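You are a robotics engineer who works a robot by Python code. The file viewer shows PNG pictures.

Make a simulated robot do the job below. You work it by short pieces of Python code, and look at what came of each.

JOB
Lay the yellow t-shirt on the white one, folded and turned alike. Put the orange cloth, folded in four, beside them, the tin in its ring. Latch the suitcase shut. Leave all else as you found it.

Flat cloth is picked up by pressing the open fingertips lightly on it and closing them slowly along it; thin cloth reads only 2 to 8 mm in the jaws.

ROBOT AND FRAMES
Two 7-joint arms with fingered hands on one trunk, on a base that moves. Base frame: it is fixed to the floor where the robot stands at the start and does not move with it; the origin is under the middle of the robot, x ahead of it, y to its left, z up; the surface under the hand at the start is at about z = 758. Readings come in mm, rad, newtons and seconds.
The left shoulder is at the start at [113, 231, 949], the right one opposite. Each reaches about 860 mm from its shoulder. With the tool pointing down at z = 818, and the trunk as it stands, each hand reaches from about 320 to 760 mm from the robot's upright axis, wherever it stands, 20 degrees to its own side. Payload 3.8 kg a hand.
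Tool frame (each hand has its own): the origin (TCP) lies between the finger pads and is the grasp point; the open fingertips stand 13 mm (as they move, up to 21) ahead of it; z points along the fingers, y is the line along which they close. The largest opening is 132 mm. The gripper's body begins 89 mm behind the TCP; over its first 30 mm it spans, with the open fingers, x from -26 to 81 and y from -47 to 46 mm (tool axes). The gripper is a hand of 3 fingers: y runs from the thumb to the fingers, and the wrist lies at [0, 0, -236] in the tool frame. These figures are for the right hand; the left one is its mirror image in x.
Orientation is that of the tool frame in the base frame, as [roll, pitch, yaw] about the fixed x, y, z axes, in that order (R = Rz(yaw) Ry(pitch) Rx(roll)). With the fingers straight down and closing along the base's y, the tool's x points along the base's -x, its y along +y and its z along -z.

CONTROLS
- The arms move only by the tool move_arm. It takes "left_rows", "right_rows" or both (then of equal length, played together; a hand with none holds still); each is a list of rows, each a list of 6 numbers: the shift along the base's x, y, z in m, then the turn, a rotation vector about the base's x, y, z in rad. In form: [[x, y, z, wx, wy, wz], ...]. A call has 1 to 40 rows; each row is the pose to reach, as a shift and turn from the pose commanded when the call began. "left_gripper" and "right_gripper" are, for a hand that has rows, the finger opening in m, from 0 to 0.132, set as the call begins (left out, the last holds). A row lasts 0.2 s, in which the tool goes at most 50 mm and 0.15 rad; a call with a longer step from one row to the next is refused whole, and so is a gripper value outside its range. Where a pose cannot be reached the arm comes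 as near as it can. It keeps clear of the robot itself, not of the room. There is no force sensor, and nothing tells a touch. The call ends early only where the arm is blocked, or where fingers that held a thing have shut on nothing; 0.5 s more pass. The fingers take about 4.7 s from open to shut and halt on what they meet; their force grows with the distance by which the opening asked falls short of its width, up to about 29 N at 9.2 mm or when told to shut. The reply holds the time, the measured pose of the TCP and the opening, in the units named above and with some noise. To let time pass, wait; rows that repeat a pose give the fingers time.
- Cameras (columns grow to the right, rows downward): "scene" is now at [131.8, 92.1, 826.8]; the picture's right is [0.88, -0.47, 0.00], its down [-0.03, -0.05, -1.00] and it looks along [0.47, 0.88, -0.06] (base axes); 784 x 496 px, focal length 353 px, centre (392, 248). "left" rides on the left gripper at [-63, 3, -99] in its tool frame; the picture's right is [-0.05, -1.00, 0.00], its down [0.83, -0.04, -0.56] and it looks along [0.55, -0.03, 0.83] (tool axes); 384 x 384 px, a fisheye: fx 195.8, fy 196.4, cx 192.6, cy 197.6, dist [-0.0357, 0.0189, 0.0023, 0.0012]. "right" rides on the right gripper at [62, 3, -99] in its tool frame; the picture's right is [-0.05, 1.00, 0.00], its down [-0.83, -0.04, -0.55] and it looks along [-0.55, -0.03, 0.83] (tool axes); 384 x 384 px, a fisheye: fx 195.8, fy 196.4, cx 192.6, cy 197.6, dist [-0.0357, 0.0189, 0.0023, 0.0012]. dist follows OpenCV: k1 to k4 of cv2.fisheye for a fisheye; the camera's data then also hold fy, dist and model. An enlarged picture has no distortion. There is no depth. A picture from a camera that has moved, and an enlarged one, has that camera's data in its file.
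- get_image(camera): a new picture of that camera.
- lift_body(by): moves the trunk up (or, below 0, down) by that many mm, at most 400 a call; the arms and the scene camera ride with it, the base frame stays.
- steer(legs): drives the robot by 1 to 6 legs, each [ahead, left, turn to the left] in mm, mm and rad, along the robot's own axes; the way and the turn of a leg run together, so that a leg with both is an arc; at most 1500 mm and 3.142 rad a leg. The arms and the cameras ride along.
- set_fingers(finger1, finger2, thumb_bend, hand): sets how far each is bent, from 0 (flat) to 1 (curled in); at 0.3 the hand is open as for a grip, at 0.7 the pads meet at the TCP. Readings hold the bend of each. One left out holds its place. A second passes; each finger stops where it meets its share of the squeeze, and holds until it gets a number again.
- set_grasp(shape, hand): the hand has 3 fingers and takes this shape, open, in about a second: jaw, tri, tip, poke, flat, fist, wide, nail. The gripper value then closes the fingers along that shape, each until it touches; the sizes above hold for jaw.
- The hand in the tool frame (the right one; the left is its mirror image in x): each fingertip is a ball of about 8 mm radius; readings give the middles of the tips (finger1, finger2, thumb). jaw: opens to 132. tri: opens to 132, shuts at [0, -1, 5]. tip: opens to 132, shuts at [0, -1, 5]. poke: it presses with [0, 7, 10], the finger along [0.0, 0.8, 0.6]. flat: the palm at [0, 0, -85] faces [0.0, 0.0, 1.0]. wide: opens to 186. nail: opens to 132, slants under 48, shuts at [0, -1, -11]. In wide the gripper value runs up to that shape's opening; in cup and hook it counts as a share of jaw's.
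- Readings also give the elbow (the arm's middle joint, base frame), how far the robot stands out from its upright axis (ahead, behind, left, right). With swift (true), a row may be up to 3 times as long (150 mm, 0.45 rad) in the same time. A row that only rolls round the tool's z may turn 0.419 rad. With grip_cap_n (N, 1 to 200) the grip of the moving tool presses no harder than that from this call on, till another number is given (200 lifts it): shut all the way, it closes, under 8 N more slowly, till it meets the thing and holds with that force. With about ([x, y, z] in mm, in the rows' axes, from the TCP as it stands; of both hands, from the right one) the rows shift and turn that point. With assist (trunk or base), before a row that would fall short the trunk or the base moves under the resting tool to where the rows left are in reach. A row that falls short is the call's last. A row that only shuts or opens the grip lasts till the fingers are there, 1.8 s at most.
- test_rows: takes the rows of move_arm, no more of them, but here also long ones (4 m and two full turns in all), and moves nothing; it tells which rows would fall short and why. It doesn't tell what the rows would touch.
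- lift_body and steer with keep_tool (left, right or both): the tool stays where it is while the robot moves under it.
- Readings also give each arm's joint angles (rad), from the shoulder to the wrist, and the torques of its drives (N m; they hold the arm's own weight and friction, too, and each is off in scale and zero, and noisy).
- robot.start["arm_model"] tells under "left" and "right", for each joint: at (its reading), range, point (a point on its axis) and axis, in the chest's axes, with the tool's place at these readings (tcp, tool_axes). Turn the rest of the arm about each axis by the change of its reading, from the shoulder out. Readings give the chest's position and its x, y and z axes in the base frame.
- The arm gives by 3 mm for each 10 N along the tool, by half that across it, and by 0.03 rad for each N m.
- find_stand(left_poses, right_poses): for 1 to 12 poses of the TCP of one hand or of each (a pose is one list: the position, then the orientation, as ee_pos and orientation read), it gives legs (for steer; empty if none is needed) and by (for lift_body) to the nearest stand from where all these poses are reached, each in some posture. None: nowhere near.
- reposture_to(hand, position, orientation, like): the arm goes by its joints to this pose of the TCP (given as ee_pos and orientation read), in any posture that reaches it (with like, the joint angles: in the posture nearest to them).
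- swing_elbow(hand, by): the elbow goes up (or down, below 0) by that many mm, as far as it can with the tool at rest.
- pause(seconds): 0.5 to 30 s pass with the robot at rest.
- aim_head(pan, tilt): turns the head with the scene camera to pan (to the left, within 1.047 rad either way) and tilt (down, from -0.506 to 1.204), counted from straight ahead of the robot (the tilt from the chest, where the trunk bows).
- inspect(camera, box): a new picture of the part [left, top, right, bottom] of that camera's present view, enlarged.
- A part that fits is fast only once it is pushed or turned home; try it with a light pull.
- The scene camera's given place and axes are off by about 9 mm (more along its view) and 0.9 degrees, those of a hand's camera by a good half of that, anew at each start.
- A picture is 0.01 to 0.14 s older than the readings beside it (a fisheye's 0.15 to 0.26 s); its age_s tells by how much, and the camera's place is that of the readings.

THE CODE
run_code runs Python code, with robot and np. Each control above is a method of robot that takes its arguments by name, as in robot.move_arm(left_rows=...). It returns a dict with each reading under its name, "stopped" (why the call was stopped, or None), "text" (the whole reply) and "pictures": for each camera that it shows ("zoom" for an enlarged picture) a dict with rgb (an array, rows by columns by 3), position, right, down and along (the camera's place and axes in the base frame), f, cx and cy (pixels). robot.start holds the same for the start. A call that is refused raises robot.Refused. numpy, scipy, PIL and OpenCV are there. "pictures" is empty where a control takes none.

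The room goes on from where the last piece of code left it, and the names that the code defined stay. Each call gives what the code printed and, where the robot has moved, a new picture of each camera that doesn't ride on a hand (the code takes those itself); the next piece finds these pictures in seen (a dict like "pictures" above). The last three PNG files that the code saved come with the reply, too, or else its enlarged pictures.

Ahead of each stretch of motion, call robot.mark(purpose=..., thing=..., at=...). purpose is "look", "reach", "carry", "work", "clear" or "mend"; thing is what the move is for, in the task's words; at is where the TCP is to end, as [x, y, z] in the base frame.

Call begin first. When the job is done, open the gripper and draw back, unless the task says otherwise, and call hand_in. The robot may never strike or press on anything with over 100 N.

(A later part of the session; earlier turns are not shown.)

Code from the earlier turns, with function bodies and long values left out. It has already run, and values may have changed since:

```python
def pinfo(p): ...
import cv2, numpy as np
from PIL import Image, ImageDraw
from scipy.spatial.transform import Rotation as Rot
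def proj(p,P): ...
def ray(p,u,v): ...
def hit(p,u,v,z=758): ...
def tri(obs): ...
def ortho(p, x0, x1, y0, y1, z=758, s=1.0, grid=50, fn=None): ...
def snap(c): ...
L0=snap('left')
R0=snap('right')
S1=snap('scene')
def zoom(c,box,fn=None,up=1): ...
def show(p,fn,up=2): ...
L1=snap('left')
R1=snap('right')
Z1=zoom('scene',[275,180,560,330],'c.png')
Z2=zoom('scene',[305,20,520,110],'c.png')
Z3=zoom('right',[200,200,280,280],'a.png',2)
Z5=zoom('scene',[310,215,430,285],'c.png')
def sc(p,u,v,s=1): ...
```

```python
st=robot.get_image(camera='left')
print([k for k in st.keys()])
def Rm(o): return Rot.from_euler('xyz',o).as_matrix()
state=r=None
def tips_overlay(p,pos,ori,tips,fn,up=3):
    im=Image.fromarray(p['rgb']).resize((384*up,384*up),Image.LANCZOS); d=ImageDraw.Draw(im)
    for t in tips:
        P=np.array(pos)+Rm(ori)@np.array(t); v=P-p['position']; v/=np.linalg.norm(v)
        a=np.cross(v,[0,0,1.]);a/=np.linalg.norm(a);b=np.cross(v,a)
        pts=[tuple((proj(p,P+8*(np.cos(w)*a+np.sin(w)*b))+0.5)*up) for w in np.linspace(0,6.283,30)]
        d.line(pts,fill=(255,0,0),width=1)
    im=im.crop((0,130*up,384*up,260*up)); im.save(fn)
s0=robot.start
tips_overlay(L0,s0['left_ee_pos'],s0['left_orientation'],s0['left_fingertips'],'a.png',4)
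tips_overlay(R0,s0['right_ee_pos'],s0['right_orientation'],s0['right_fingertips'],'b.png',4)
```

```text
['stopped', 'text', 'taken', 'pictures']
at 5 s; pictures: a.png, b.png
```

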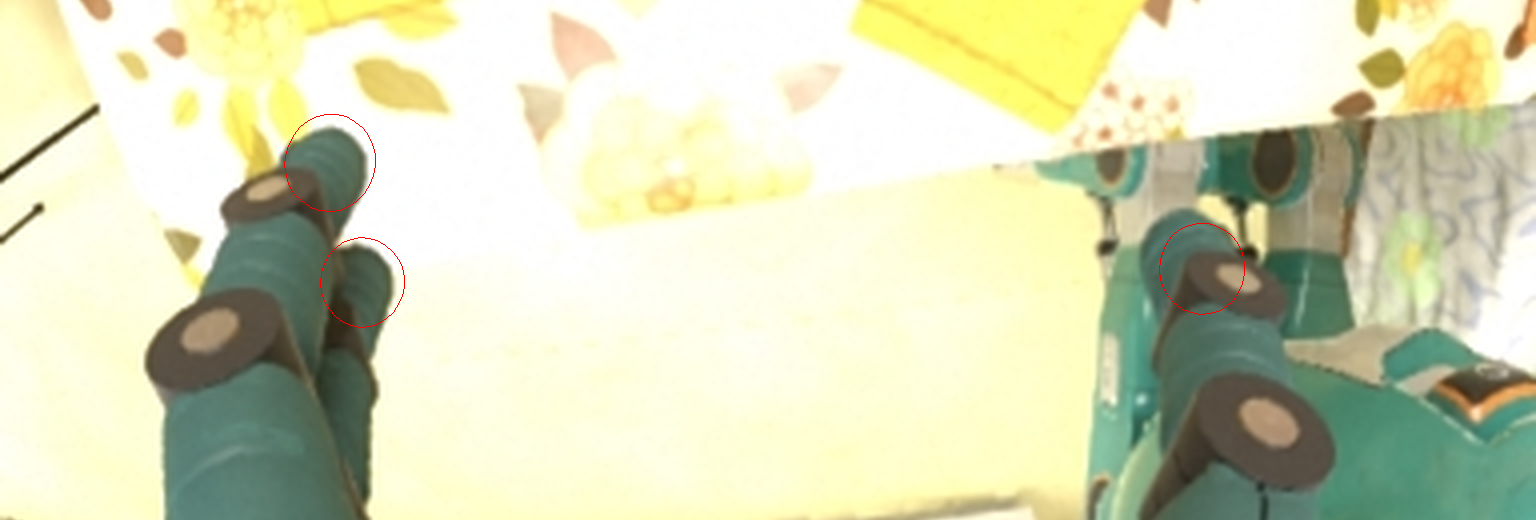

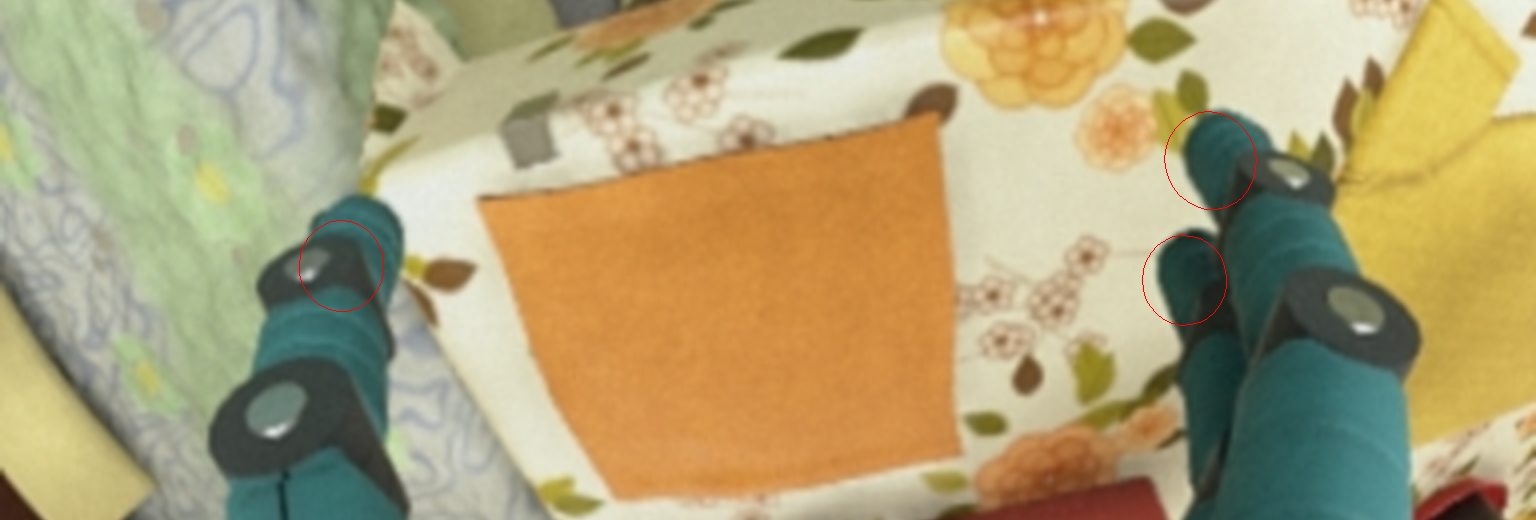

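```python
from scipy.optimize import least_squares
CAL={c:np.zeros(6) for c in ['scene','left','right']}
def fixp(p,c6):
    q=dict(p); A=np.stack([p['right'],p['down'],p['along']],1)
    B=A@Rot.from_rotvec(c6[:3]).as_matrix()
    q['right'],q['down'],q['along']=B[:,0],B[:,1],B[:,2]; q['position']=np.asarray(p['position'])+A@c6[3:]
    return q
def F(p,c): return fixp(p,CAL[c])
def omap(p,box,z=758):
    return np.asarray(ortho(p,*box,z=z,s=1,grid=0))
def feat(im):
    g=im.astype(np.float32); g=g[...,2]+0.5*g[...,1]
    return cv2.GaussianBlur(g,(0,0),1.8)-cv2.GaussianBlur(g,(0,0),9)
def match(pa,pb,pts,rad=32,w=26,thr=0.72,z=758):
    out=[]
    for x,y in pts:
        A=omap(pa,(x-w-12,x+w+12,y-w-12,y+w+12),z); B=omap(pb,(x-w-rad-12,x+w+rad+12,y-w-rad-12,y+w+rad+12),z)
        if (A.sum(2)<30).mean()>0.01 or (B[rad//2:-rad//2,rad//2:-rad//2].sum(2)<30).mean()>0.01: continue
        a=feat(A)[12:-12,12:-12];b=feat(B)[12:-12,12:-12]
        if a.std()<8: continue
        m=cv2.matchTemplate(b,a,cv2.TM_CCOEFF_NORMED); i,j=np.unravel_index(m.argmax(),m.shape)
        if m[i,j]<thr or i in(0,m.shape[0]-1) or j in (0,m.shape[1]-1): continue
        di=0.5*(m[i-1,j]-m[i+1,j])/(m[i-1,j]-2*m[i,j]+m[i+1,j]); dj=0.5*(m[i,j-1]-m[i,j+1])/(m[i,j-1]-2*m[i,j]+m[i,j+1])
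        X=np.array([x,y,z]);Y=np.array([x-(i+di-rad),y-(j+dj-rad),z])
        out.append((proj(pa,X),proj(pb,Y),X,Y,m[i,j]))
    return out
pts=[(380,190),(335,150),(320,215),(440,285),(470,170),(500,160),(530,200),(555,250),(580,255),(600,220),(390,310),(350,345),(300,365),(450,-135),(615,-120),(640,0),(300,580),(260,530),(295,650),(340,735),(280,735),(410,765),(345,815),(600,795),(640,735),(545,760),(740,365),(690,350),(720,405),(870,415),(800,420),(565,135),(365,-20),(215,810),(290,485)]
pics={'L0':(L0,'left'),'L1':(L1,'left'),'R0':(R0,'right'),'R1':(R1,'right'),'S1':(S1,'scene')}
M=[]
for a,b in [('L1','L0'),('R1','R0'),('R1','L1'),('R1','S1'),('L1','S1'),('R0','S1'),('R0','L0')]:
    m=match(pics[a][0],pics[b][0],pts,rad=40 if b=='S1' else 22)
    print(a,b,[(int(k[2][0]),int(k[2][1]),*np.round(k[3]-k[2])[:2].astype(int).tolist()) for k in m])
    M+=[(a,b,k[0],k[1]) for k in m]
```

```text
L1 L0 [(380, 190, 1, 1), (335, 150, 2, 2), (320, 215, 1, 1), (440, 285, 0, -1), (390, 310, 0, -2), (350, 345, 0, -2), (300, 365, 1, -3), (300, 580, 0, -2), (260, 530, 2, -2), (295, 650, -1, -2), (340, 735, 0, 0), (280, 735, 1, 0), (410, 765, 0, 0), (345, 815, -1, 1), (215, 810, -2, 1), (290, 485, -1, -3)]
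R1 R0 [(380, 190, -2, -2), (335, 150, -2, -1), (320, 215, -1, -2), (470, 170, -2, -2), (500, 160, -3, -2), (530, 200, -3, -2), (555, 250, -2, -4), (580, 255, -2, -5), (600, 220, -3, -2), (350, 345, -1, -3), (300, 365, -1, -2), (450, -135, -3, 0), (615, -120, -4, 1), (640, 0, -3, -1), (565, 135, -3, -1), (365, -20, -2, 0)]
R1 L1 [(380, 190, 7, 12), (320, 215, 7, 11), (440, 285, 5, 11), (470, 170, 5, 13), (500, 160, 6, 14), (530, 200, 5, 13), (555, 250, 5, 12), (580, 255, 4, 13), (600, 220, 3, 14), (390, 310, 4, 10), (350, 345, 4, 9), (300, 365, 4, 7), (450, -135, 9, 19), (300, 580, 2, 9), (295, 650, 1, 10), (340, 735, 0, 13), (280, 735, 1, 11), (410, 765, 1, 12), (545, 760, 2, 13), (565, 135, 5, 15), (365, -20, 7, 17), (290, 485, 3, 10)]
R1 S1 [(440, 285, 15, 4), (470, 170, 17, 0), (500, 160, 19, 0), (530, 200, 21, 3), (555, 250, 22, 4), (580, 255, 22, 6), (600, 220, 24, 4), (615, -120, 29, -12), (640, 0, 30, -5), (740, 365, 30, 12), (690, 350, 28, 11), (720, 405, 30, 18), (870, 415, 38, 15), (800, 420, 36, 17), (565, 135, 23, 0)]
L1 S1 [(440, 285, 10, -8), (470, 170, 12, -13), (500, 160, 13, -14), (530, 200, 16, -11), (555, 250, 17, -9), (580, 255, 18, -9), (600, 220, 19, -11), (565, 135, 17, -15)]
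R0 S1 [(470, 170, 20, 2), (500, 160, 21, 2), (530, 200, 24, 5), (555, 250, 24, 8), (580, 255, 25, 10), (600, 220, 28, 7), (615, -120, 32, -12), (640, 0, 33, -4), (565, 135, 26, 2)]
R0 L0 [(380, 190, 9, 14), (320, 215, 8, 12), (350, 345, 6, 10), (300, 365, 5, 7)]
at 5 s; pictures: none, as the robot has not moved
```

```python
def solve(pics,M,prior=None,verbose=True):
    cams=['scene','left','right']; names=list(pics)
    def unpack(x):
        cal={c:x[6*i:6*i+6] for i,c in enumerate(cams)}; z=758+x[18]
        off={n:x[19+6*i:25+6*i] for i,n in enumerate(names)}
        return cal,z,off
    def build(x):
        cal,z,off=unpack(x); P={}
        for n in names:
            q=fixp(pics[n][0],cal[pics[n][1]]); Rr=Rot.from_rotvec(off[n][:3]).as_matrix()
            for k in('right','down','along'): q[k]=Rr@q[k]
            q['position']=q['position']+off[n][3:]; P[n]=q
        return P,cal,z,off
    def res(x):
        P,cal,z,off=build(x); r=[]
        for a,b,ua,ub in M: r+=list((hit(P[a],*ua,z)-hit(P[b],*ub,z))[:2]/1.0)
        for c in cams:
            s=(0.010,5.5) if c=='scene' else (0.006,2.0)
            r+=list(cal[c][:3]/s[0])+list(cal[c][3:]/s[1])
        r.append((z-758)/2)
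        for n in names:
            s=(0.001,1.) if pics[n][1]=='scene' else (0.003,2.0)
            r+=list(off[n][:3]/s[0])+list(off[n][3:]/s[1])
        return np.array(r)
    sol=least_squares(res,np.zeros(19+6*len(names)),loss='soft_l1',f_scale=2,x_scale='jac')
    P,cal,z,off=build(sol.x)
    if verbose:
        print('rms',np.sqrt(np.mean(sol.fun[:2*len(M)]**2)),'z',z)
        for c in cams: print(c,np.round(np.degrees(cal[c][:3]),2),np.round(cal[c][3:],1))
        for n in names: print(n,np.round(np.degrees(off[n][:3]),2),np.round(off[n][3:],1))
    return P,cal,z,off
P,cal,zt,off=solve(pics,M); CAL.update(cal)
TH=np.radians(10.0)
U=np.array([np.cos(TH),np.sin(TH),0]);V=np.array([-np.sin(TH),np.cos(TH),0]);Zv=np.array([0,0,1.])
def W(u,v,z=758): return u*U+v*V+z*Zv
def T(P): P=np.asarray(P,float); return np.round(np.array([P@U,P@V,P[2]]),1)
def orthoT(p,u0,u1,v0,v1,z=758,s=1.0,grid=50,fn=None):
    q=dict(p); Rz=np.stack([U,V,Zv])
    for k in('right','down','along','position'): q[k]=Rz@np.asarray(p[k])
    return ortho(q,u0,u1,v0,v1,z,s,grid,fn)
orthoT(P['L1'],300,900,-250,850,s=1.2,fn='a.png');orthoT(P['S1'],400,1000,-250,850,s=1.2,fn='b.png');orthoT(P['R1'],300,1000,-300,500,s=1.3,fn='c.png')
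```

```text
rms 0.6927980637773808 z 757.8537689719511
scene [-0.4   0.2   0.34] [-7.   9.8  2.6]
left [0.04 0.41 0.79] [0.5 1.2 0.3]
right [-0.13  0.13 -0.09] [-0.1  1.7  0.1]
L0 [-0.2   0.03 -0.04] [-0.3 -0.  -0.2]
L1 [ 0.03 -0.05 -0.02] [-0.8 -0.6  0.6]
R0 [-0.   -0.08  0.1 ] [1.  0.3 0.9]
R1 [ 0.01  0.05 -0.06] [ 0.4 -0.5 -0. ]
S1 [ 0.  0. -0.] [-0.1  0.2 -0.3]
at 5 s; pictures: a.png, b.png, c.png
```

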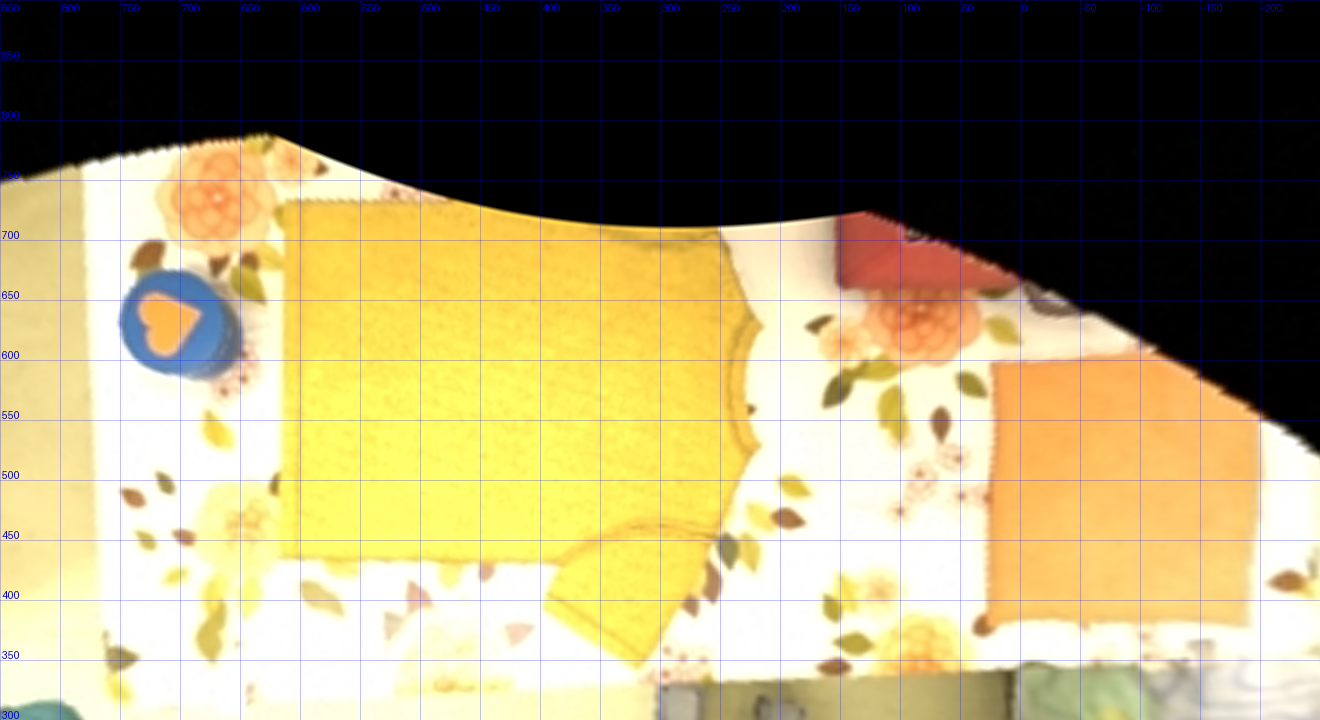

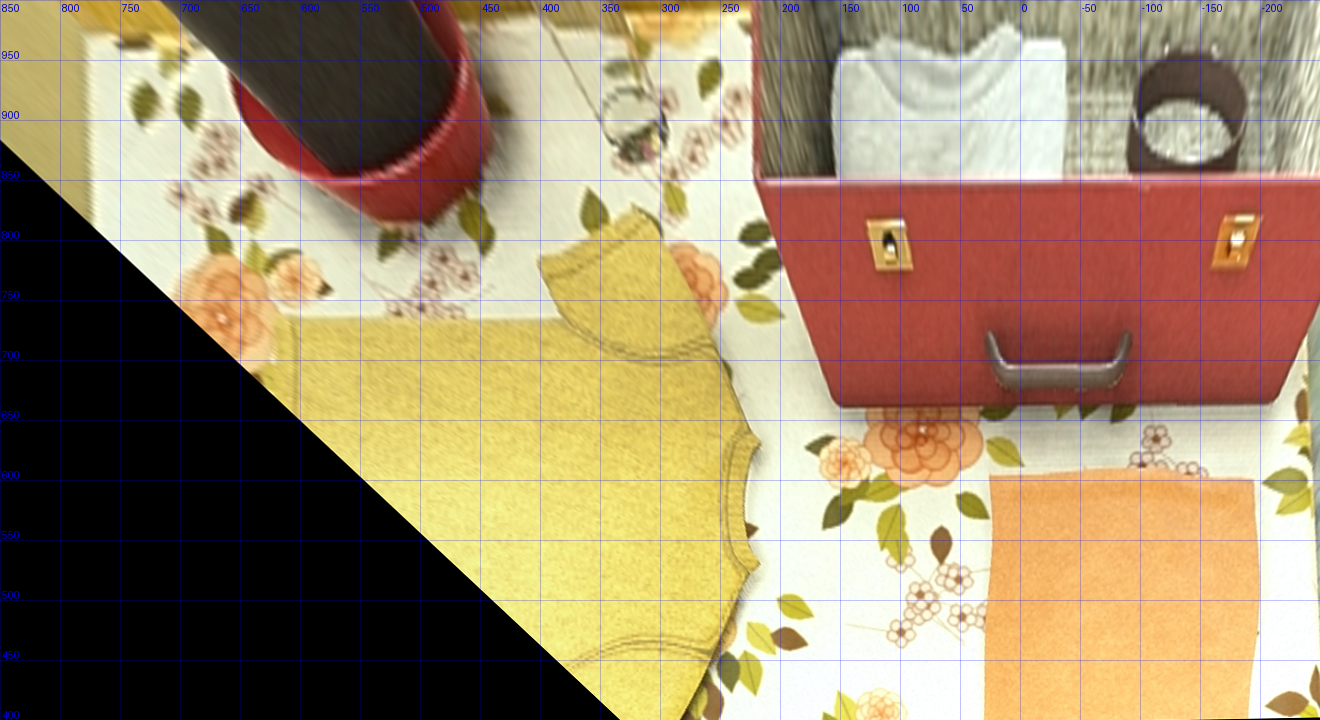

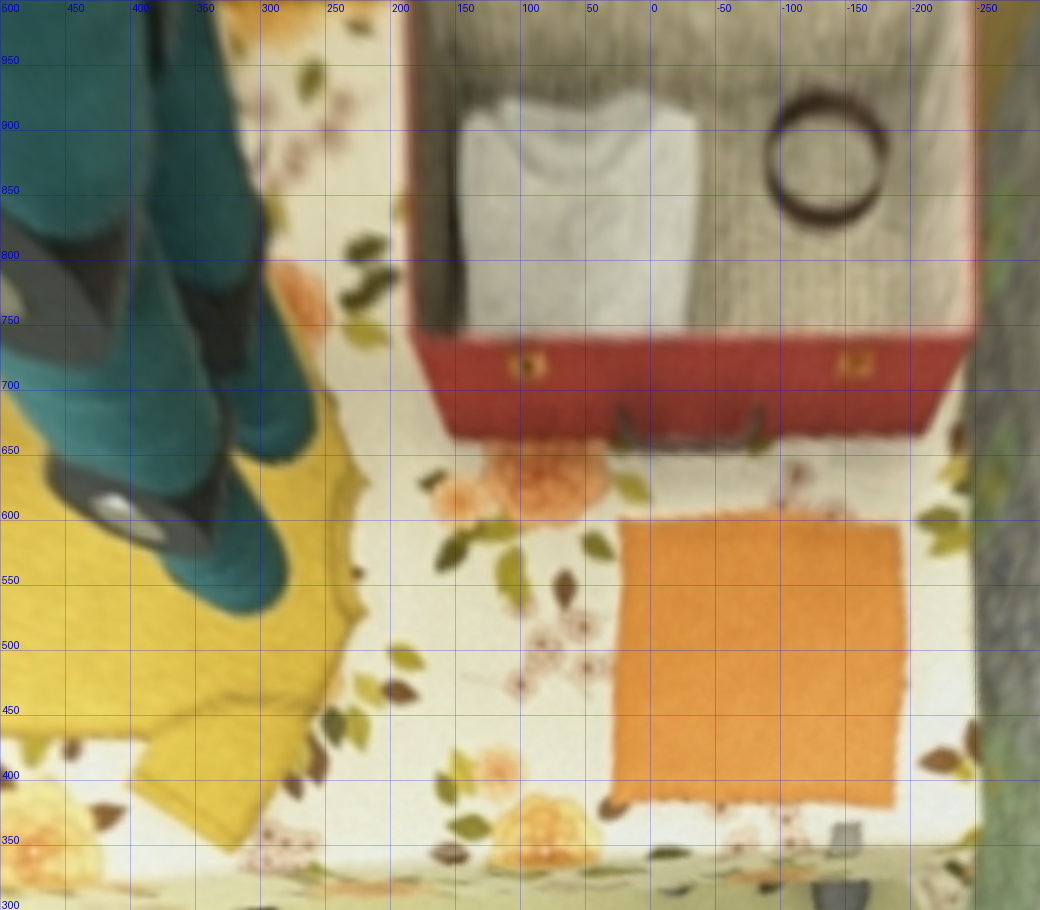

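```python
z1,z2,z5=[F(z,'scene') for z in (Z1,Z2,Z5)]; z3=F(Z3,'right'); r1=P['R1'];r0=P['R0'];l1=P['L1']
def tr(name,*obs):
    X,res=tri(list(obs)); print(name,T(X),res); return X
tr('front top left',(z1,31,265),sc(z3,629,122,2))
tr('back top left',(z1,127,124),sc(z3,627,543,2))
tr('front top right',(z1,740,266),sc(r1,329,464,2),sc(r0,305,594,2))
tr('back top right',(z1,612,124),sc(r1,366,548,2))
print('bottom',T(hit(z1,49,412)),T(hit(z1,714,414)))
tr('white neckL',(z5,247,178),sc(z3,468,427,2));tr('neckR',(z5,536,169),sc(z3,277,459,2));tr('shR',(z5,669,187),sc(z3,187,443,2))
tr('neck bottom',(z5,400,247),sc(z3,385,350,2))
tr('staple L',(z1,170,303),sc(z3,418,108,2))
tr('lid corner R',(z2,738,259),sc(r1,368,669,2))
Z8=zoom('right',[165,195,285,345],'a.png',2); print(pinfo(Z8))
Z9=zoom('scene',[425,230,500,275],'b.png')
Z10=zoom('scene',[450,35,490,80],'c.png')
```

```text
front top left [668.5 157.  843.8] [1.9 1.9]
back top left [928.  160.7 841. ] [2.4 2.4]
front top right [ 659.5 -206.5  850.6] [3.9 3.7 0.5]
back top right [ 921.8 -210.   844.3] [2.6 2.6]
bottom [660.1 153.1 758. ] [ 663.9 -213.4  758. ]
white neckL [899.7 103.2 785.4] [2.7 2.7]
neckR [898.3   9.3 789.7] [2.4 2.4]
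shR [871.1 -32.5 794.8] [2.3 2.3]
neck bottom [825.8  56.5 794.7] [11.5 11.5]
staple L [658.9  82.9 827. ] [1.8 1.8]
lid corner R [ 966.4 -209.5 1105.9] [3.4 3.4]
{'position': [241.1, 32.2, 1318.2], 'right': [0.0461, 0.9989, -0.0088], 'down': [0.8333, -0.0337, 0.5518], 'along': [0.5509, -0.0327, -0.8339], 'f': 355.3, 'cx': 104.8, 'cy': 5.0, 'age_s': 0.227}
at 5 s; pictures: a.png, b.png, c.png
```

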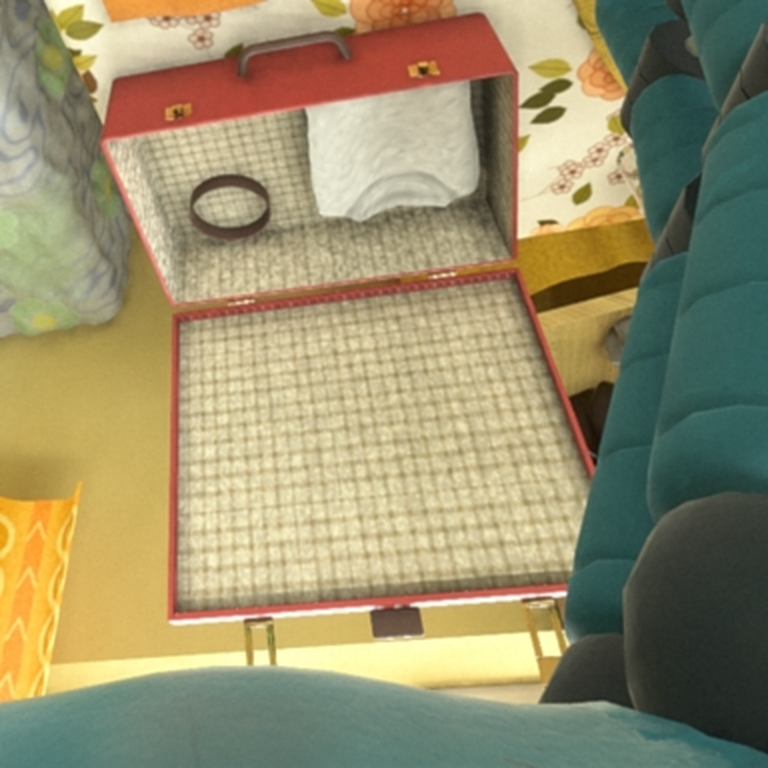

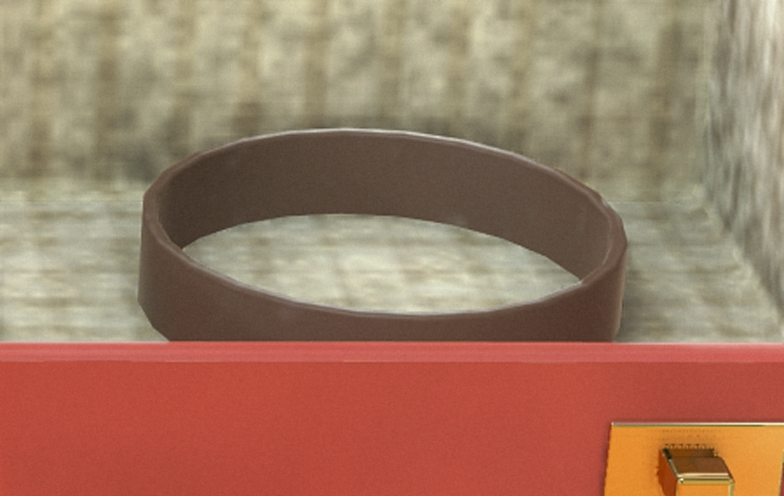

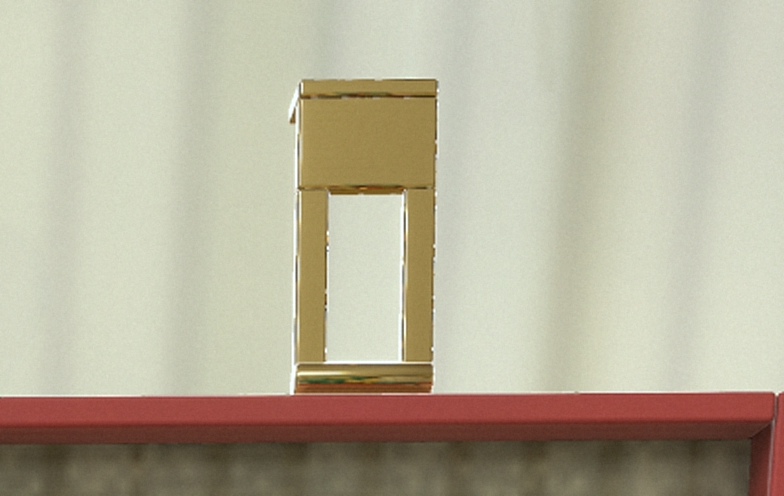

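```python
print(hit(r1,345/2,130/2,30),hit(r1,410/2,127/2,30),hit(l1,492/2,262/2,30))
print('head front',tri([sc(r1,365,102,2),sc(l1,760,455,2)]))
Z11=zoom('left',[225,115,384,330],'a.png',2)
Z12=zoom('right',[80,0,280,90],'b.png',2)
def ori(Rm_): return Rot.from_matrix(Rm_).as_euler('xyz').tolist()
def tool(zdir,ydir):
    z=np.array(zdir,float);z/=np.linalg.norm(z); y=np.array(ydir,float); y-=z*(y@z); y/=np.linalg.norm(y)
    return np.stack([np.cross(y,z),y,z],1)
def pose(Pp,R_): return list(map(float,Pp))+ori(R_)
dn=-Zv
r=robot.find_stand(left_poses=[pose(W(445,595,775),tool(dn,V)),pose(W(725,595,775),tool(dn,V))],right_poses=[pose(W(375,360,775),tool(dn,-V)),pose(W(795,360,775),tool(dn,-V))])
print(r['text'])
```

```text
[107.75386344 -97.0146623   30.        ] [108.57809806 104.72798164  30.        ] [ 97.96086983 113.06643849  30.        ]
head front (array([ 191.27898038,   23.09405623, 1075.4892038 ]), array([9.3, 9.3]))
legs: [[75.0, 375.0, 0.0], [0.0, 0.0, 0.262]]
by: -200.0
at 5 s; pictures: scene, a.png, b.png
```

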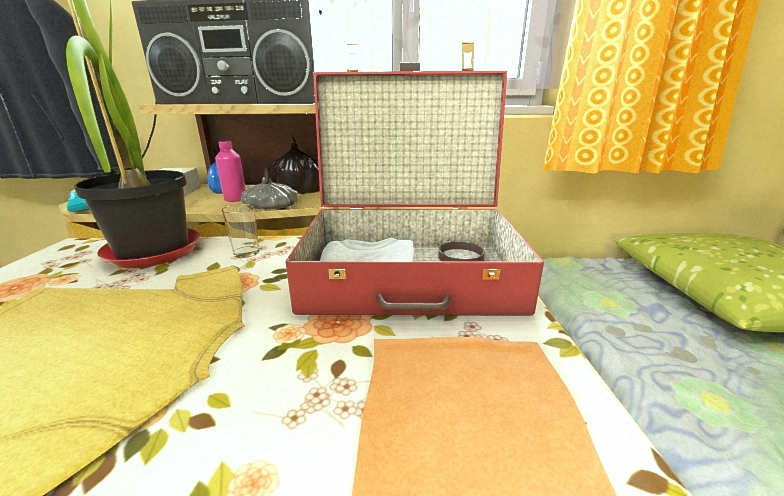

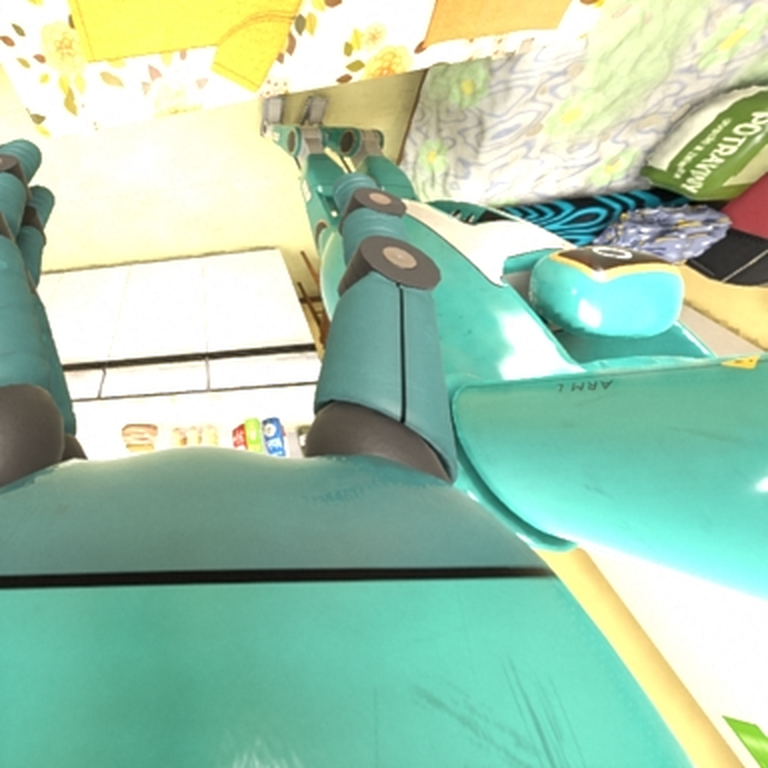

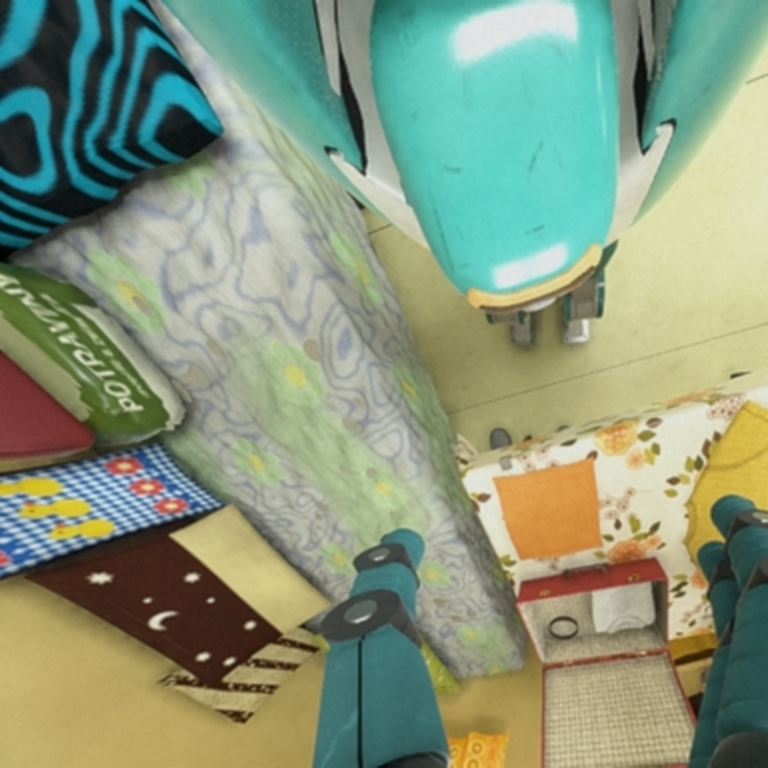

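```python
z11=F(Z11,'left')
def hity(p,u,v,y):
    d=ray(p,u,v);o=p['position'];return np.round(o+d*(y-o[1])/d[1])
for q in [(385,192),(425,200),(455,208),(490,220),(535,262),(600,250),(680,270)]: print(q,hity(z11,q[0]/2,q[1]/2,0),hity(z11,q[0]/2,q[1]/2,40))
print('knee',hity(z11,383/2,135/2,-110),'hip',hity(z11,413/2,185/2,-110))
AM=robot.start['arm_model']
def fk(side,q,full=False):
    m=AM[side]; R_=np.eye(3); t=np.zeros(3); pts=[];axs=[]
    for i in range(7):
        a=np.array(m['axis'][i]);a=a/np.linalg.norm(a); p=np.array(m['point'][i])
        pts.append(R_@p+t); axs.append(R_@a)
        Ri=Rot.from_rotvec(a*(q[i]-m['at'][i])).as_matrix()
        t=t+R_@(p-Ri@p); R_=R_@Ri
    pos=R_@np.array(m['tcp'])+t; Rt=R_@np.array(m['tool_axes']).T
    return (pos,Rt,np.array(pts),np.array(axs)) if full else (pos,Rt)
def ik(side,pos,Rt,q0,it=80,qref=None):
    rng=np.array(AM[side]['range']); q=np.array(q0,float)
    for k in range(it):
        p,R_,pts,axs=fk(side,q,True)
        e=np.r_[(pos-p)/300,Rot.from_matrix(Rt@R_.T).as_rotvec()]
        if np.linalg.norm(e)<1e-3 and (qref is None or k>15): break
        J=np.r_[np.cross(axs,p-pts).T/300,axs.T]
        act=np.ones(7)
        for _ in range(3):
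            Ja=J*act; Ji=Ja.T@np.linalg.inv(Ja@Ja.T+1e-3*np.eye(6)); dq=Ji@e
            if qref is not None: dq+=act*((np.eye(7)-Ji@Ja)@(0.2*(qref-q)))
            bad=((q+dq*0.01<rng[:,0]+1e-3)&(dq<0))|((q+dq*0.01>rng[:,1]-1e-3)&(dq>0))
            if not bad.any(): break
            act[bad]=0
        n=np.abs(dq).max(); 
        if n>0.3: dq*=0.3/n
        q=np.clip(q+dq,rng[:,0],rng[:,1])
    p,R_=fk(side,q)
    return q,np.linalg.norm(pos-p),np.linalg.norm(Rot.from_matrix(Rt@R_.T).as_rotvec())
def chest(ru,rv,head,by):
    f=-by/250; cx=-16.2+f*84.2; cz=1182.7-f*246; pit=0.1275+f*(0.636-0.1275)
    Rz=Rot.from_euler('z',head).as_matrix()
    return W(ru,rv,0)+Rz@np.array([cx,0,cz]), Rz@Rot.from_euler('y',pit).as_matrix()
def ikw(side,stand,Pp,Rt,q0,qref=None):
    c,Rc=chest(*stand); return ik(side,Rc.T@(Pp-c),Rc.T@Rt,q0,qref=qref)
for s in ['left','right']:
    p,R_,pts,axs=fk(s,AM[s]['at'],True); print(np.linalg.norm(pts[3]-pts[1]),np.linalg.norm(pts[5]-pts[3]),np.linalg.norm(p-pts[5]))
```

```text
(385, 192) [ 49.   0. 734.] [ 77.  40. 778.]
(425, 200) [ 97.   0. 837.] [122.  40. 874.]
(455, 208) [121.  -0. 897.] [144.  40. 928.]
(490, 220) [140.   0. 954.] [160.  40. 981.]
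(535, 262) [ 127.    0. 1032.] [ 149.   40. 1053.]
(600, 250) [ 184.    0. 1065.] [ 202.   40. 1083.]
(680, 270) [ 206.    0. 1113.] [ 221.   40. 1127.]
knee [ 110. -110.  500.] hip [  42. -110.  685.]
323.73509232086656 299.0586230156222 236.3997250421413
323.7435559204229 299.0651601240104 236.3559392103359
at 5 s; pictures: none, as the robot has not moved
```

```python
QN={'left':np.array([1.6,0.5,1.0,1.5,-1.5,-1.3,0]),'right':np.array([1.6,0.5,-1.0,1.5,-1.5,1.3,0])}
ql=np.array([1.941,0.304,1.395,1.658,-1.876,-2.011,-0.112]);qr=np.array([1.981,0.513,-0.824,1.677,-1.15,2.009,-2.955])
def tilt(a): return -Zv*np.cos(np.radians(a))+U*np.sin(np.radians(a))   # + : fingers point away
def chk(side,stand,seq,q):
    c,Rc=chest(*stand)
    for name,Pp,Rt in seq:
        q,e,a=ikw(side,stand,Pp,Rt,q); el=c+Rc@fk(side,q,True)[2][3]
        print('  ',side[0],name,np.round(q,2),round(e,1),round(a,2),'elbow',T(el))
for stand in [(130,500,TH,-100),(160,500,TH,-80),(110,500,TH,-150)]:
    print(stand)
    chk('left',stand,[('near',W(448,581,778),tool(dn,V)),('lay',W(540,581,790),tool(tilt(-25),V)),('far',W(719,581,778),tool(dn,V)),('lay',W(621,581,790),tool(tilt(40),V))],ql)
    chk('right',stand,[('near',W(372,330,778),tool(dn,V)),('lay',W(616,330,790),tool(tilt(-25),V)),('far',W(795,330,778),tool(dn,V)),('lay',W(545,330,790),tool(tilt(40),V))],qr)
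s1=P['S1']
print(T(hit(s1,243,256)),T(hit(s1,232,253)),T(hit(s1,257,251)))
Zp=zoom('scene',[40,0,290,290],'a.png')
```

```text
(130, 500, np.float64(0.17453292519943295), -100)
   l near [ 2.46 -0.4   2.57  2.15 -1.54 -1.37  0.4 ] 107.3 0.26 elbow [ 399.2  490.9 1158.8]
   l lay [ 2.35 -0.4   2.57  1.45 -1.97 -1.53  1.15] 17.9 0.04 elbow [ 412.   497.6 1131.5]
   l far [ 2.22 -0.31  2.42  1.13 -1.84 -1.21  1.28] 0.0 0.0 elbow [ 441.7  527.5 1112.9]
   l lay [ 2.38 -0.4   2.57  2.02 -0.83 -1.13  0.09] 99.5 0.26 elbow [ 408.3  495.5 1140.1]
   r near [ 1.22  1.04 -1.11  2.51 -1.86  1.68 -3.  ] 26.2 0.07 elbow [417.1  51.1 991.1]
   r lay [ 1.09  0.63 -0.47  1.84 -1.73  2.01 -3.  ] 111.6 0.57 elbow [430.1 137.7 906.8]
   r far [ 2.28  0.64 -2.56  1.64 -1.74  0.35 -3.  ] 73.0 0.43 elbow [ 494.6  234.2 1212.2]
   r lay [ 2.25  0.81 -2.45  2.51 -2.76  1.22 -2.12] 0.3 0.0 elbow [ 483.2  179.7 1213.3]
(160, 500, np.float64(0.17453292519943295), -80)
   l near [ 2.37 -0.4   2.57  2.51 -1.31 -1.45 -0.05] 128.8 0.28 elbow [ 430.3  496.1 1167.9]
   l lay [ 2.26 -0.4   2.57  1.45 -1.94 -1.53  1.12] 34.6 0.08 elbow [ 442.3  503.8 1138.3]
   l far [ 2.19 -0.39  2.45  1.25 -1.78 -1.16  1.21] 0.0 0.0 elbow [ 450.7  511.8 1127.1]
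   l lay [ 2.27 -0.4   2.57  2.08 -0.75 -1.23 -0.02] 111.1 0.29 elbow [ 440.6  502.5 1143.3]
   r near [ 1.06  0.96 -1.11  2.51 -1.97  1.74 -3.  ] 33.5 0.08 elbow [425.3  56.5 972.8]
   r lay [ 1.57  1.14 -1.39  1.96 -1.59  1.5  -3.  ] 65.2 0.67 elbow [ 462.    53.7 1111.1]
   r far [ 2.22  0.61 -2.57  1.66 -1.74  0.33 -3.  ] 65.9 0.39 elbow [ 519.8  236.  1226.7]
   r lay [ 2.23  0.59 -2.56  2.51 -2.82  1.26 -1.87] 5.3 0.01 elbow [ 520.6  244.7 1226.5]
(110, 500, np.float64(0.17453292519943295), -150)
   l near [ 2.74 -0.4   2.57  2.2  -1.67 -1.37  0.48] 93.6 0.22 elbow [ 364.5  477.5 1148.8]
   l lay [ 2.58 -0.4   2.57  1.55 -2.01 -1.58  1.14] 6.1 0.01 elbow [ 388.2  484.5 1113. ]
   l far [ 2.4  -0.27  2.41  1.15 -1.89 -1.28  1.28] 0.0 0.0 elbow [ 435.3  525.9 1091.5]
   l lay [ 2.64 -0.4   2.57  2.09 -0.96 -1.1   0.17] 87.4 0.23 elbow [ 379.   481.4 1128.3]
   r near [ 1.2   0.92 -0.69  2.51 -1.67  2.01 -3.  ] 29.7 0.08 elbow [413.5  74.2 897. ]
   r lay [ 1.51  0.83 -0.8   1.87 -1.46  2.01 -3.  ] 115.7 0.37 elbow [471.  126.  954.8]
   r far [ 2.48  0.71 -2.57  1.71 -1.73  0.4  -3.  ] 79.5 0.46 elbow [ 478.9  225.9 1189.8]
   r lay [ 2.63  0.8  -2.57  2.51 -2.61  1.01 -2.11] 14.7 0.02 elbow [ 448.8  205.2 1235.1]
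[871.9 317.4 758. ] [886.8 347.1 758. ] [897.9 297.7 758. ]
at 5 s; pictures: a.png
```

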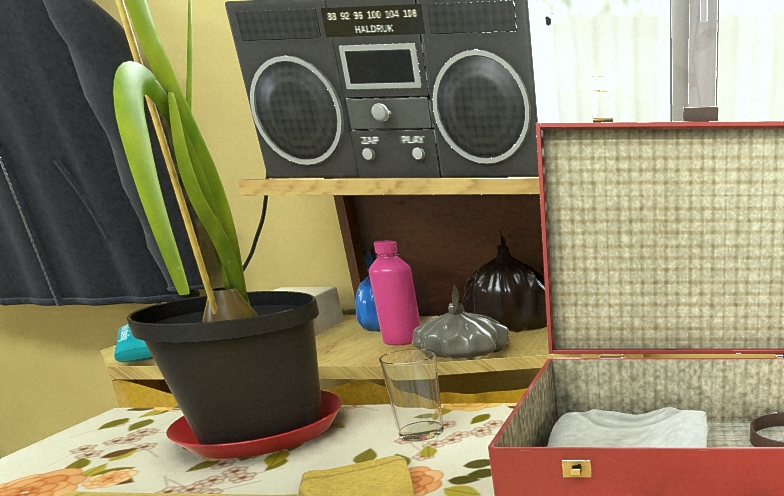

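```python
import time
def _rv(a,t):
    K=np.array([[0,-a[2],a[1]],[a[2],0,-a[0]],[-a[1],a[0],0]]); return np.eye(3)+np.sin(t)*K+(1-np.cos(t))*K@K
_M={s:dict(ax=np.array([np.array(a)/np.linalg.norm(a) for a in AM[s]['axis']]),pt=np.array(AM[s]['point']),at=np.array(AM[s]['at']),tcp=np.array(AM[s]['tcp']),ta=Rot.from_matrix(np.array(AM[s]['tool_axes']).T).as_matrix()) for s in AM}
def fk(side,q,full=False):
    m=_M[side]; R_=np.eye(3); t=np.zeros(3); pts=[];axs=[]
    for i in range(7):
        a=m['ax'][i];p=m['pt'][i]; pts.append(R_@p+t); axs.append(R_@a)
        Ri=_rv(a,q[i]-m['at'][i]); t=t+R_@(p-Ri@p); R_=R_@Ri
    pos=R_@m['tcp']+t; Rt=R_@m['ta']
    return (pos,Rt,np.array(pts),np.array(axs)) if full else (pos,Rt)
RNG=np.array(AM['left']['range'])
def margin(q): return np.min(np.minimum(q-RNG[:,0],RNG[:,1]-q))
seeds=[np.array([1.5,0.8,-1.0,1.6,-1.3,1.4,0.]),np.array([1.5,0.8,-1.0,1.6,-1.3,1.4,-2.6]),np.array([1.5,0.8,-1.0,1.6,-1.3,1.4,2.6]),np.array([1.5,0.8,-1.0,1.6,1.8,-1.4,0.]),np.array([1.5,0.8,-1.0,1.6,1.8,-1.4,2.6]),np.array([1.5,0.8,-1.0,1.6,1.8,-1.4,-2.6])]
def allsol(side,stand,name,Pp,Rt,sd=seeds):
    c,Rc=chest(*stand); print(side[0],name)
    for s in sd:
        q,e,a=ikw(side,stand,Pp,Rt,s,qref=s)
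        if e<3 and a<0.02: print('     ',np.round(q,2),'m',round(margin(q),2),'elbow',T(c+Rc@fk(side,q,True)[2][3]))
stand=(140,500,TH,-100)
for side,sg,L in [('left',1,[(448,581),(540,581),(719,581),(621,581)]),('right',-1,[(372,330),(616,330),(795,330),(545,330)])]:
  for cam in ['far','near']:
    y=V*sg*(1 if cam=='far' else -1); print('=====',side,'camera',cam)
    for (u,v),tl,nm in zip(L,[0,-25,0,40],['near','lay','far','lay']): allsol(side,stand,nm,W(u,v,780),tool(tilt(tl),y))
```

```text
===== left camera far
l near
      [ 1.48  0.84 -1.26  2.33 -1.83  1.59  0.22] m 0.19 elbow [ 484.7  877.8 1018.2]
      [ 1.19  0.7  -0.95  2.32 -1.95  1.9   0.11] m 0.1 elbow [452.6 867.1 929.1]
      [ 1.63  0.87 -1.42  2.33 -1.79  1.45  0.25] m 0.18 elbow [ 494.1  873.3 1058.7]
      [ 1.52  0.85 -1.3   2.33  1.32 -1.56 -2.91] m 0.09 elbow [ 487.1  877.3 1027.7]
l lay
      [ 1.52  0.73 -1.21  1.6  -1.39  1.68 -0.38] m 0.33 elbow [ 499.   843.7 1017.7]
      [ 1.66  0.77 -1.4   1.6  -1.27  1.55 -0.42] m 0.46 elbow [ 506.5  841.6 1055.1]
      [ 1.46  0.71 -1.11  1.6  -1.45  1.76 -0.37] m 0.25 elbow [494.2 842.2 998. ]
      [ 1.67  0.77 -1.42  1.6   1.88 -1.53  2.72] m 0.28 elbow [ 507.   841.2 1058.3]
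      [ 1.54  0.74 -1.22  1.6   1.77 -1.67  2.75] m 0.25 elbow [ 499.8  844.  1021.4]
l far
      [ 1.68  0.63 -1.29  1.21 -1.66  1.47 -0.65] m 0.54 elbow [ 517.4  799.4 1050.3]
      [ 1.64  0.62 -1.21  1.2  -1.72  1.51 -0.65] m 0.49 elbow [ 515.7  799.1 1038.4]
      [ 1.7   0.64 -1.33  1.21 -1.63  1.44 -0.64] m 0.56 elbow [ 518.2  799.3 1056. ]
      [ 1.61  0.61 -1.15  1.2   1.37 -1.55  2.48] m 0.46 elbow [ 514.1  798.5 1029.3]
      [ 1.66  0.63 -1.26  1.21  1.46 -1.48  2.49] m 0.51 elbow [ 516.9  799.6 1046.5]
l lay
      [ 1.46  0.83 -1.41  2.2  -2.63  1.57  0.18] m 0.23 elbow [ 482.3  876.3 1006.5]
      [ 1.03  0.64 -0.93  2.19 -2.86  1.76 -0.27] m 0.0 elbow [419.9 865.7 883.9]
      [ 1.13  0.72 -1.05  2.19  0.35 -1.71  3.  ] m 0.0 elbow [439.5 875.5 915.8]
      [ 0.73  0.31 -0.59  2.17 -0.03 -1.82  2.38] m 0.19 elbow [341.6 796.1 796.8]
      [ 1.14  0.72 -1.05  2.19  0.35 -1.72  3.  ] m 0.0 elbow [439.8 875.3 916. ]
      [ 1.58  0.84 -1.53  2.2   0.55 -1.51 -2.86] m 0.14 elbow [ 492.5  869.6 1036.3]
===== left camera near
l near
      [ 1.52  0.85 -1.3   2.33 -1.82  1.55 -2.91] m 0.09 elbow [ 487.4  877.  1028.7]
      [ 1.48  0.84 -1.26  2.33  1.31 -1.59  0.22] m 0.19 elbow [ 484.3  877.8 1017. ]
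      [ 1.63  0.87 -1.42  2.33  1.35 -1.45  0.25] m 0.18 elbow [ 493.9  873.4 1058. ]
      [ 1.18  0.69 -0.94  2.32  1.19 -1.92  0.11] m 0.09 elbow [451.  866.1 925.7]
l lay
      [ 1.68  0.77 -1.44  1.6  -1.24  1.52  2.71] m 0.29 elbow [ 507.8  840.2 1063. ]
      [ 1.54  0.74 -1.23  1.6  -1.37  1.66  2.75] m 0.25 elbow [ 500.4  843.8 1023.5]
      [ 1.52  0.73 -1.2   1.6   1.75 -1.69 -0.38] m 0.32 elbow [ 498.6  843.7 1015.8]
      [ 1.45  0.7  -1.1   1.6   1.69 -1.76 -0.37] m 0.25 elbow [493.8 842.1 996.7]
      [ 1.64  0.77 -1.38  1.6   1.86 -1.56 -0.41] m 0.45 elbow [ 505.9  842.2 1051.4]
l far
      [ 1.62  0.61 -1.18  1.2  -1.75  1.53  2.48] m 0.48 elbow [ 514.9  798.7 1033.5]
      [ 1.67  0.63 -1.28  1.21 -1.67  1.47  2.49] m 0.51 elbow [ 517.2  799.4 1048.5]
      [ 1.67  0.63 -1.28  1.21  1.47 -1.47 -0.65] m 0.53 elbow [ 517.1  799.6 1048.4]
      [ 1.69  0.64 -1.32  1.21  1.5  -1.45 -0.64] m 0.56 elbow [ 518.   799.5 1054.7]
      [ 1.63  0.62 -1.19  1.2   1.4  -1.53 -0.65] m 0.48 elbow [ 515.1  799.  1034.8]
l lay
      [ 1.03  0.64 -0.93  2.19 -2.86  1.76  2.87] m 0.0 elbow [419.9 865.6 883.8]
      [ 1.58  0.84 -1.54  2.2  -2.59  1.51 -2.86] m 0.14 elbow [ 492.9  869.1 1037.2]
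      [ 1.14  0.71 -1.05  2.19 -2.79  1.72  3.  ] m 0.0 elbow [439.8 875.1 916. ]
      [ 1.46  0.83 -1.4   2.2   0.51 -1.57  0.18] m 0.32 elbow [ 481.8  876.5 1005.4]
      [ 0.58  0.01 -0.39  2.16  2.86  1.76  2.01] m 0.0 elbow [282.8 714.6 768.8]
      [ 0.85  0.48 -0.73  2.18  0.11 -1.81 -0.54] m 0.2 elbow [377.8 833.9 830. ]
===== right camera far
r near
r lay
      [ 1.53  0.81 -1.19  1.32 -1.41  1.76 -0.74] m 0.24 elbow [ 492.8  133.9 1030.1]
      [ 1.62  0.84 -1.35  1.32 -1.3   1.67 -0.76] m 0.33 elbow [ 497.2  134.9 1053.8]
      [ 1.49  0.8  -1.12  1.32 -1.45  1.8  -0.73] m 0.2 elbow [ 490.7  134.5 1019.4]
      [ 1.63  0.84 -1.37  1.32  1.85 -1.66  2.38] m 0.34 elbow [ 497.7  135.2 1056.6]
      [ 1.54  0.82 -1.2   1.32  1.74 -1.76  2.4 ] m 0.25 elbow [ 493.1  133.8 1031.8]
r far
      [ 1.7   0.59 -1.28  0.73 -1.62  1.45 -1.08] m 0.56 elbow [ 520.4  215.8 1052.8]
      [ 1.69  0.59 -1.25  0.73 -1.64  1.46 -1.08] m 0.54 elbow [ 520.3  216.7 1050.5]
      [ 1.7   0.6  -1.3   0.74 -1.6   1.45 -1.07] m 0.56 elbow [ 520.5  215.1 1054. ]
      [ 1.68  0.58 -1.22  0.72  1.47 -1.48  2.06] m 0.53 elbow [ 519.9  216.7 1047.5]
      [ 1.69  0.59 -1.26  0.73  1.51 -1.46  2.06] m 0.55 elbow [ 520.2  215.8 1051.2]
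r lay
      [ 0.35  0.26 -0.34  2.51 -0.1  -1.8   2.04] m 0.0 elbow [217.8 192.8 761.3]
===== right camera near
r near
r lay
      [ 1.64  0.84 -1.4   1.32 -1.28  1.65  2.38] m 0.36 elbow [ 498.3  135.8 1060. ]
      [ 1.54  0.82 -1.22  1.32 -1.39  1.75  2.4 ] m 0.26 elbow [ 493.5  133.9 1033.6]
      [ 1.52  0.81 -1.18  1.32  1.73 -1.77 -0.74] m 0.24 elbow [ 492.5  133.9 1028.4]
      [ 1.49  0.8  -1.11  1.32  1.68 -1.81 -0.73] m 0.2 elbow [ 490.5  134.6 1018.2]
      [ 1.61  0.84 -1.33  1.32  1.83 -1.68 -0.75] m 0.32 elbow [ 496.7  134.6 1050.9]
r far
      [ 1.69  0.58 -1.24  0.72 -1.65  1.47  2.06] m 0.54 elbow [ 520.2  217.  1049.6]
      [ 1.7   0.59 -1.28  0.73 -1.62  1.45  2.06] m 0.55 elbow [ 520.4  216.2 1052.5]
      [ 1.69  0.59 -1.27  0.73  1.51 -1.46 -1.08] m 0.55 elbow [ 520.3  215.8 1051.6]
      [ 1.7   0.59 -1.28  0.74  1.53 -1.45 -1.07] m 0.56 elbow [ 520.4  215.  1053.1]
      [ 1.68  0.58 -1.23  0.73  1.48 -1.47 -1.08] m 0.54 elbow [ 520.   216.7 1048.7]
r lay
      [ 0.25 -0.11 -0.2   2.5   2.86  1.72  1.64] m 0.0 elbow [176.6 302.6 756.2]
      [ 0.43  0.47 -0.45  2.51  0.01 -1.82 -0.86] m 0.0 elbow [250.4 135.9 783.9]
at 5 s; pictures: none, as the robot has not moved
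```

```python
z12=F(Z12,'right')
print('slippers',T(hit(r0,290/2,228/2,30)),T(hit(r0,398/2,222/2,30)),T(hit(z12,500/2,428/2,30)))
print('bed edge',[T(hit(z12,u/2,v/2,0)) for u,v in [(365,205),(420,330),(450,415)]],[T(hit(z12,u/2,v/2,480)) for u,v in [(300,200),(420,450),(500,660)]])
stand=(140,500,TH,0)
sB=[np.array([1.3,0.8,-1.1,2.0,1.4,-1.6,0.])];sA=[np.array([1.3,0.8,-1.1,2.0,-1.7,1.6,0.])]
for nm,Pp,tl in [('hover',W(450,620,900),0),('grasp',W(448,581,780),0),('mid',W(494,581,830),-15),('lay',W(540,581,790),-30)]: allsol('left',stand,nm,Pp,tool(tilt(tl),-V),sB)
for nm,Pp,tl in [('hover',W(420,310,880),0),('grasp',W(372,330,780),0),('mid',W(494,330,900),-10),('lay',W(616,330,790),-25)]: allsol('right',stand,nm,Pp,tool(tilt(tl),-V),sA)
```

```text
slippers [ 346.4 -302.4   30. ] [401.5 -18.5  30. ] [ 350.6 -302.4   30. ]
bed edge [array([-359.3, -518.3,   -0. ]), array([ -40.6, -498.1,    0. ]), array([ 254.3, -511.5,    0. ])] [array([-174.5, -459.5,  480. ]), array([ 318.6, -460.8,  480. ]), array([1372.7, -572. ,  480. ])]
l hover
      [ 1.23  0.91 -1.14  2.28  1.36 -1.62  0.02] m 0.24 elbow [ 426.4  918.  1126.6]
l grasp
      [ 1.09  0.71 -1.35  2.07  1.06 -1.49  0.01] m 0.45 elbow [ 424.1  876.6 1054.6]
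l mid
      [ 1.2   0.68 -1.2   1.76  1.48 -1.6  -0.29] m 0.41 elbow [ 445.1  858.1 1082. ]
l lay
      [ 1.2   0.45 -1.16  1.14  1.58 -1.73 -0.68] m 0.28 elbow [ 454.4  791.4 1056.7]
r hover
      [ 1.09  1.16 -1.15  2.43 -1.84  1.53 -0.07] m 0.08 elbow [ 369.4   16.1 1137.5]
r grasp
      [ 0.92  1.   -1.37  2.4  -2.22  1.47  0.04] m 0.11 elbow [ 360.5   35.2 1064.8]
r mid
      [ 1.21  1.   -1.09  2.02 -1.58  1.63 -0.33] m 0.37 elbow [ 410.6   58.1 1136.2]
r lay
      [ 1.25  0.52 -1.16  0.89 -1.61  1.71 -0.99] m 0.3 elbow [ 460.5  192.6 1078.9]
at 5 s; pictures: none, as the robot has not moved
```

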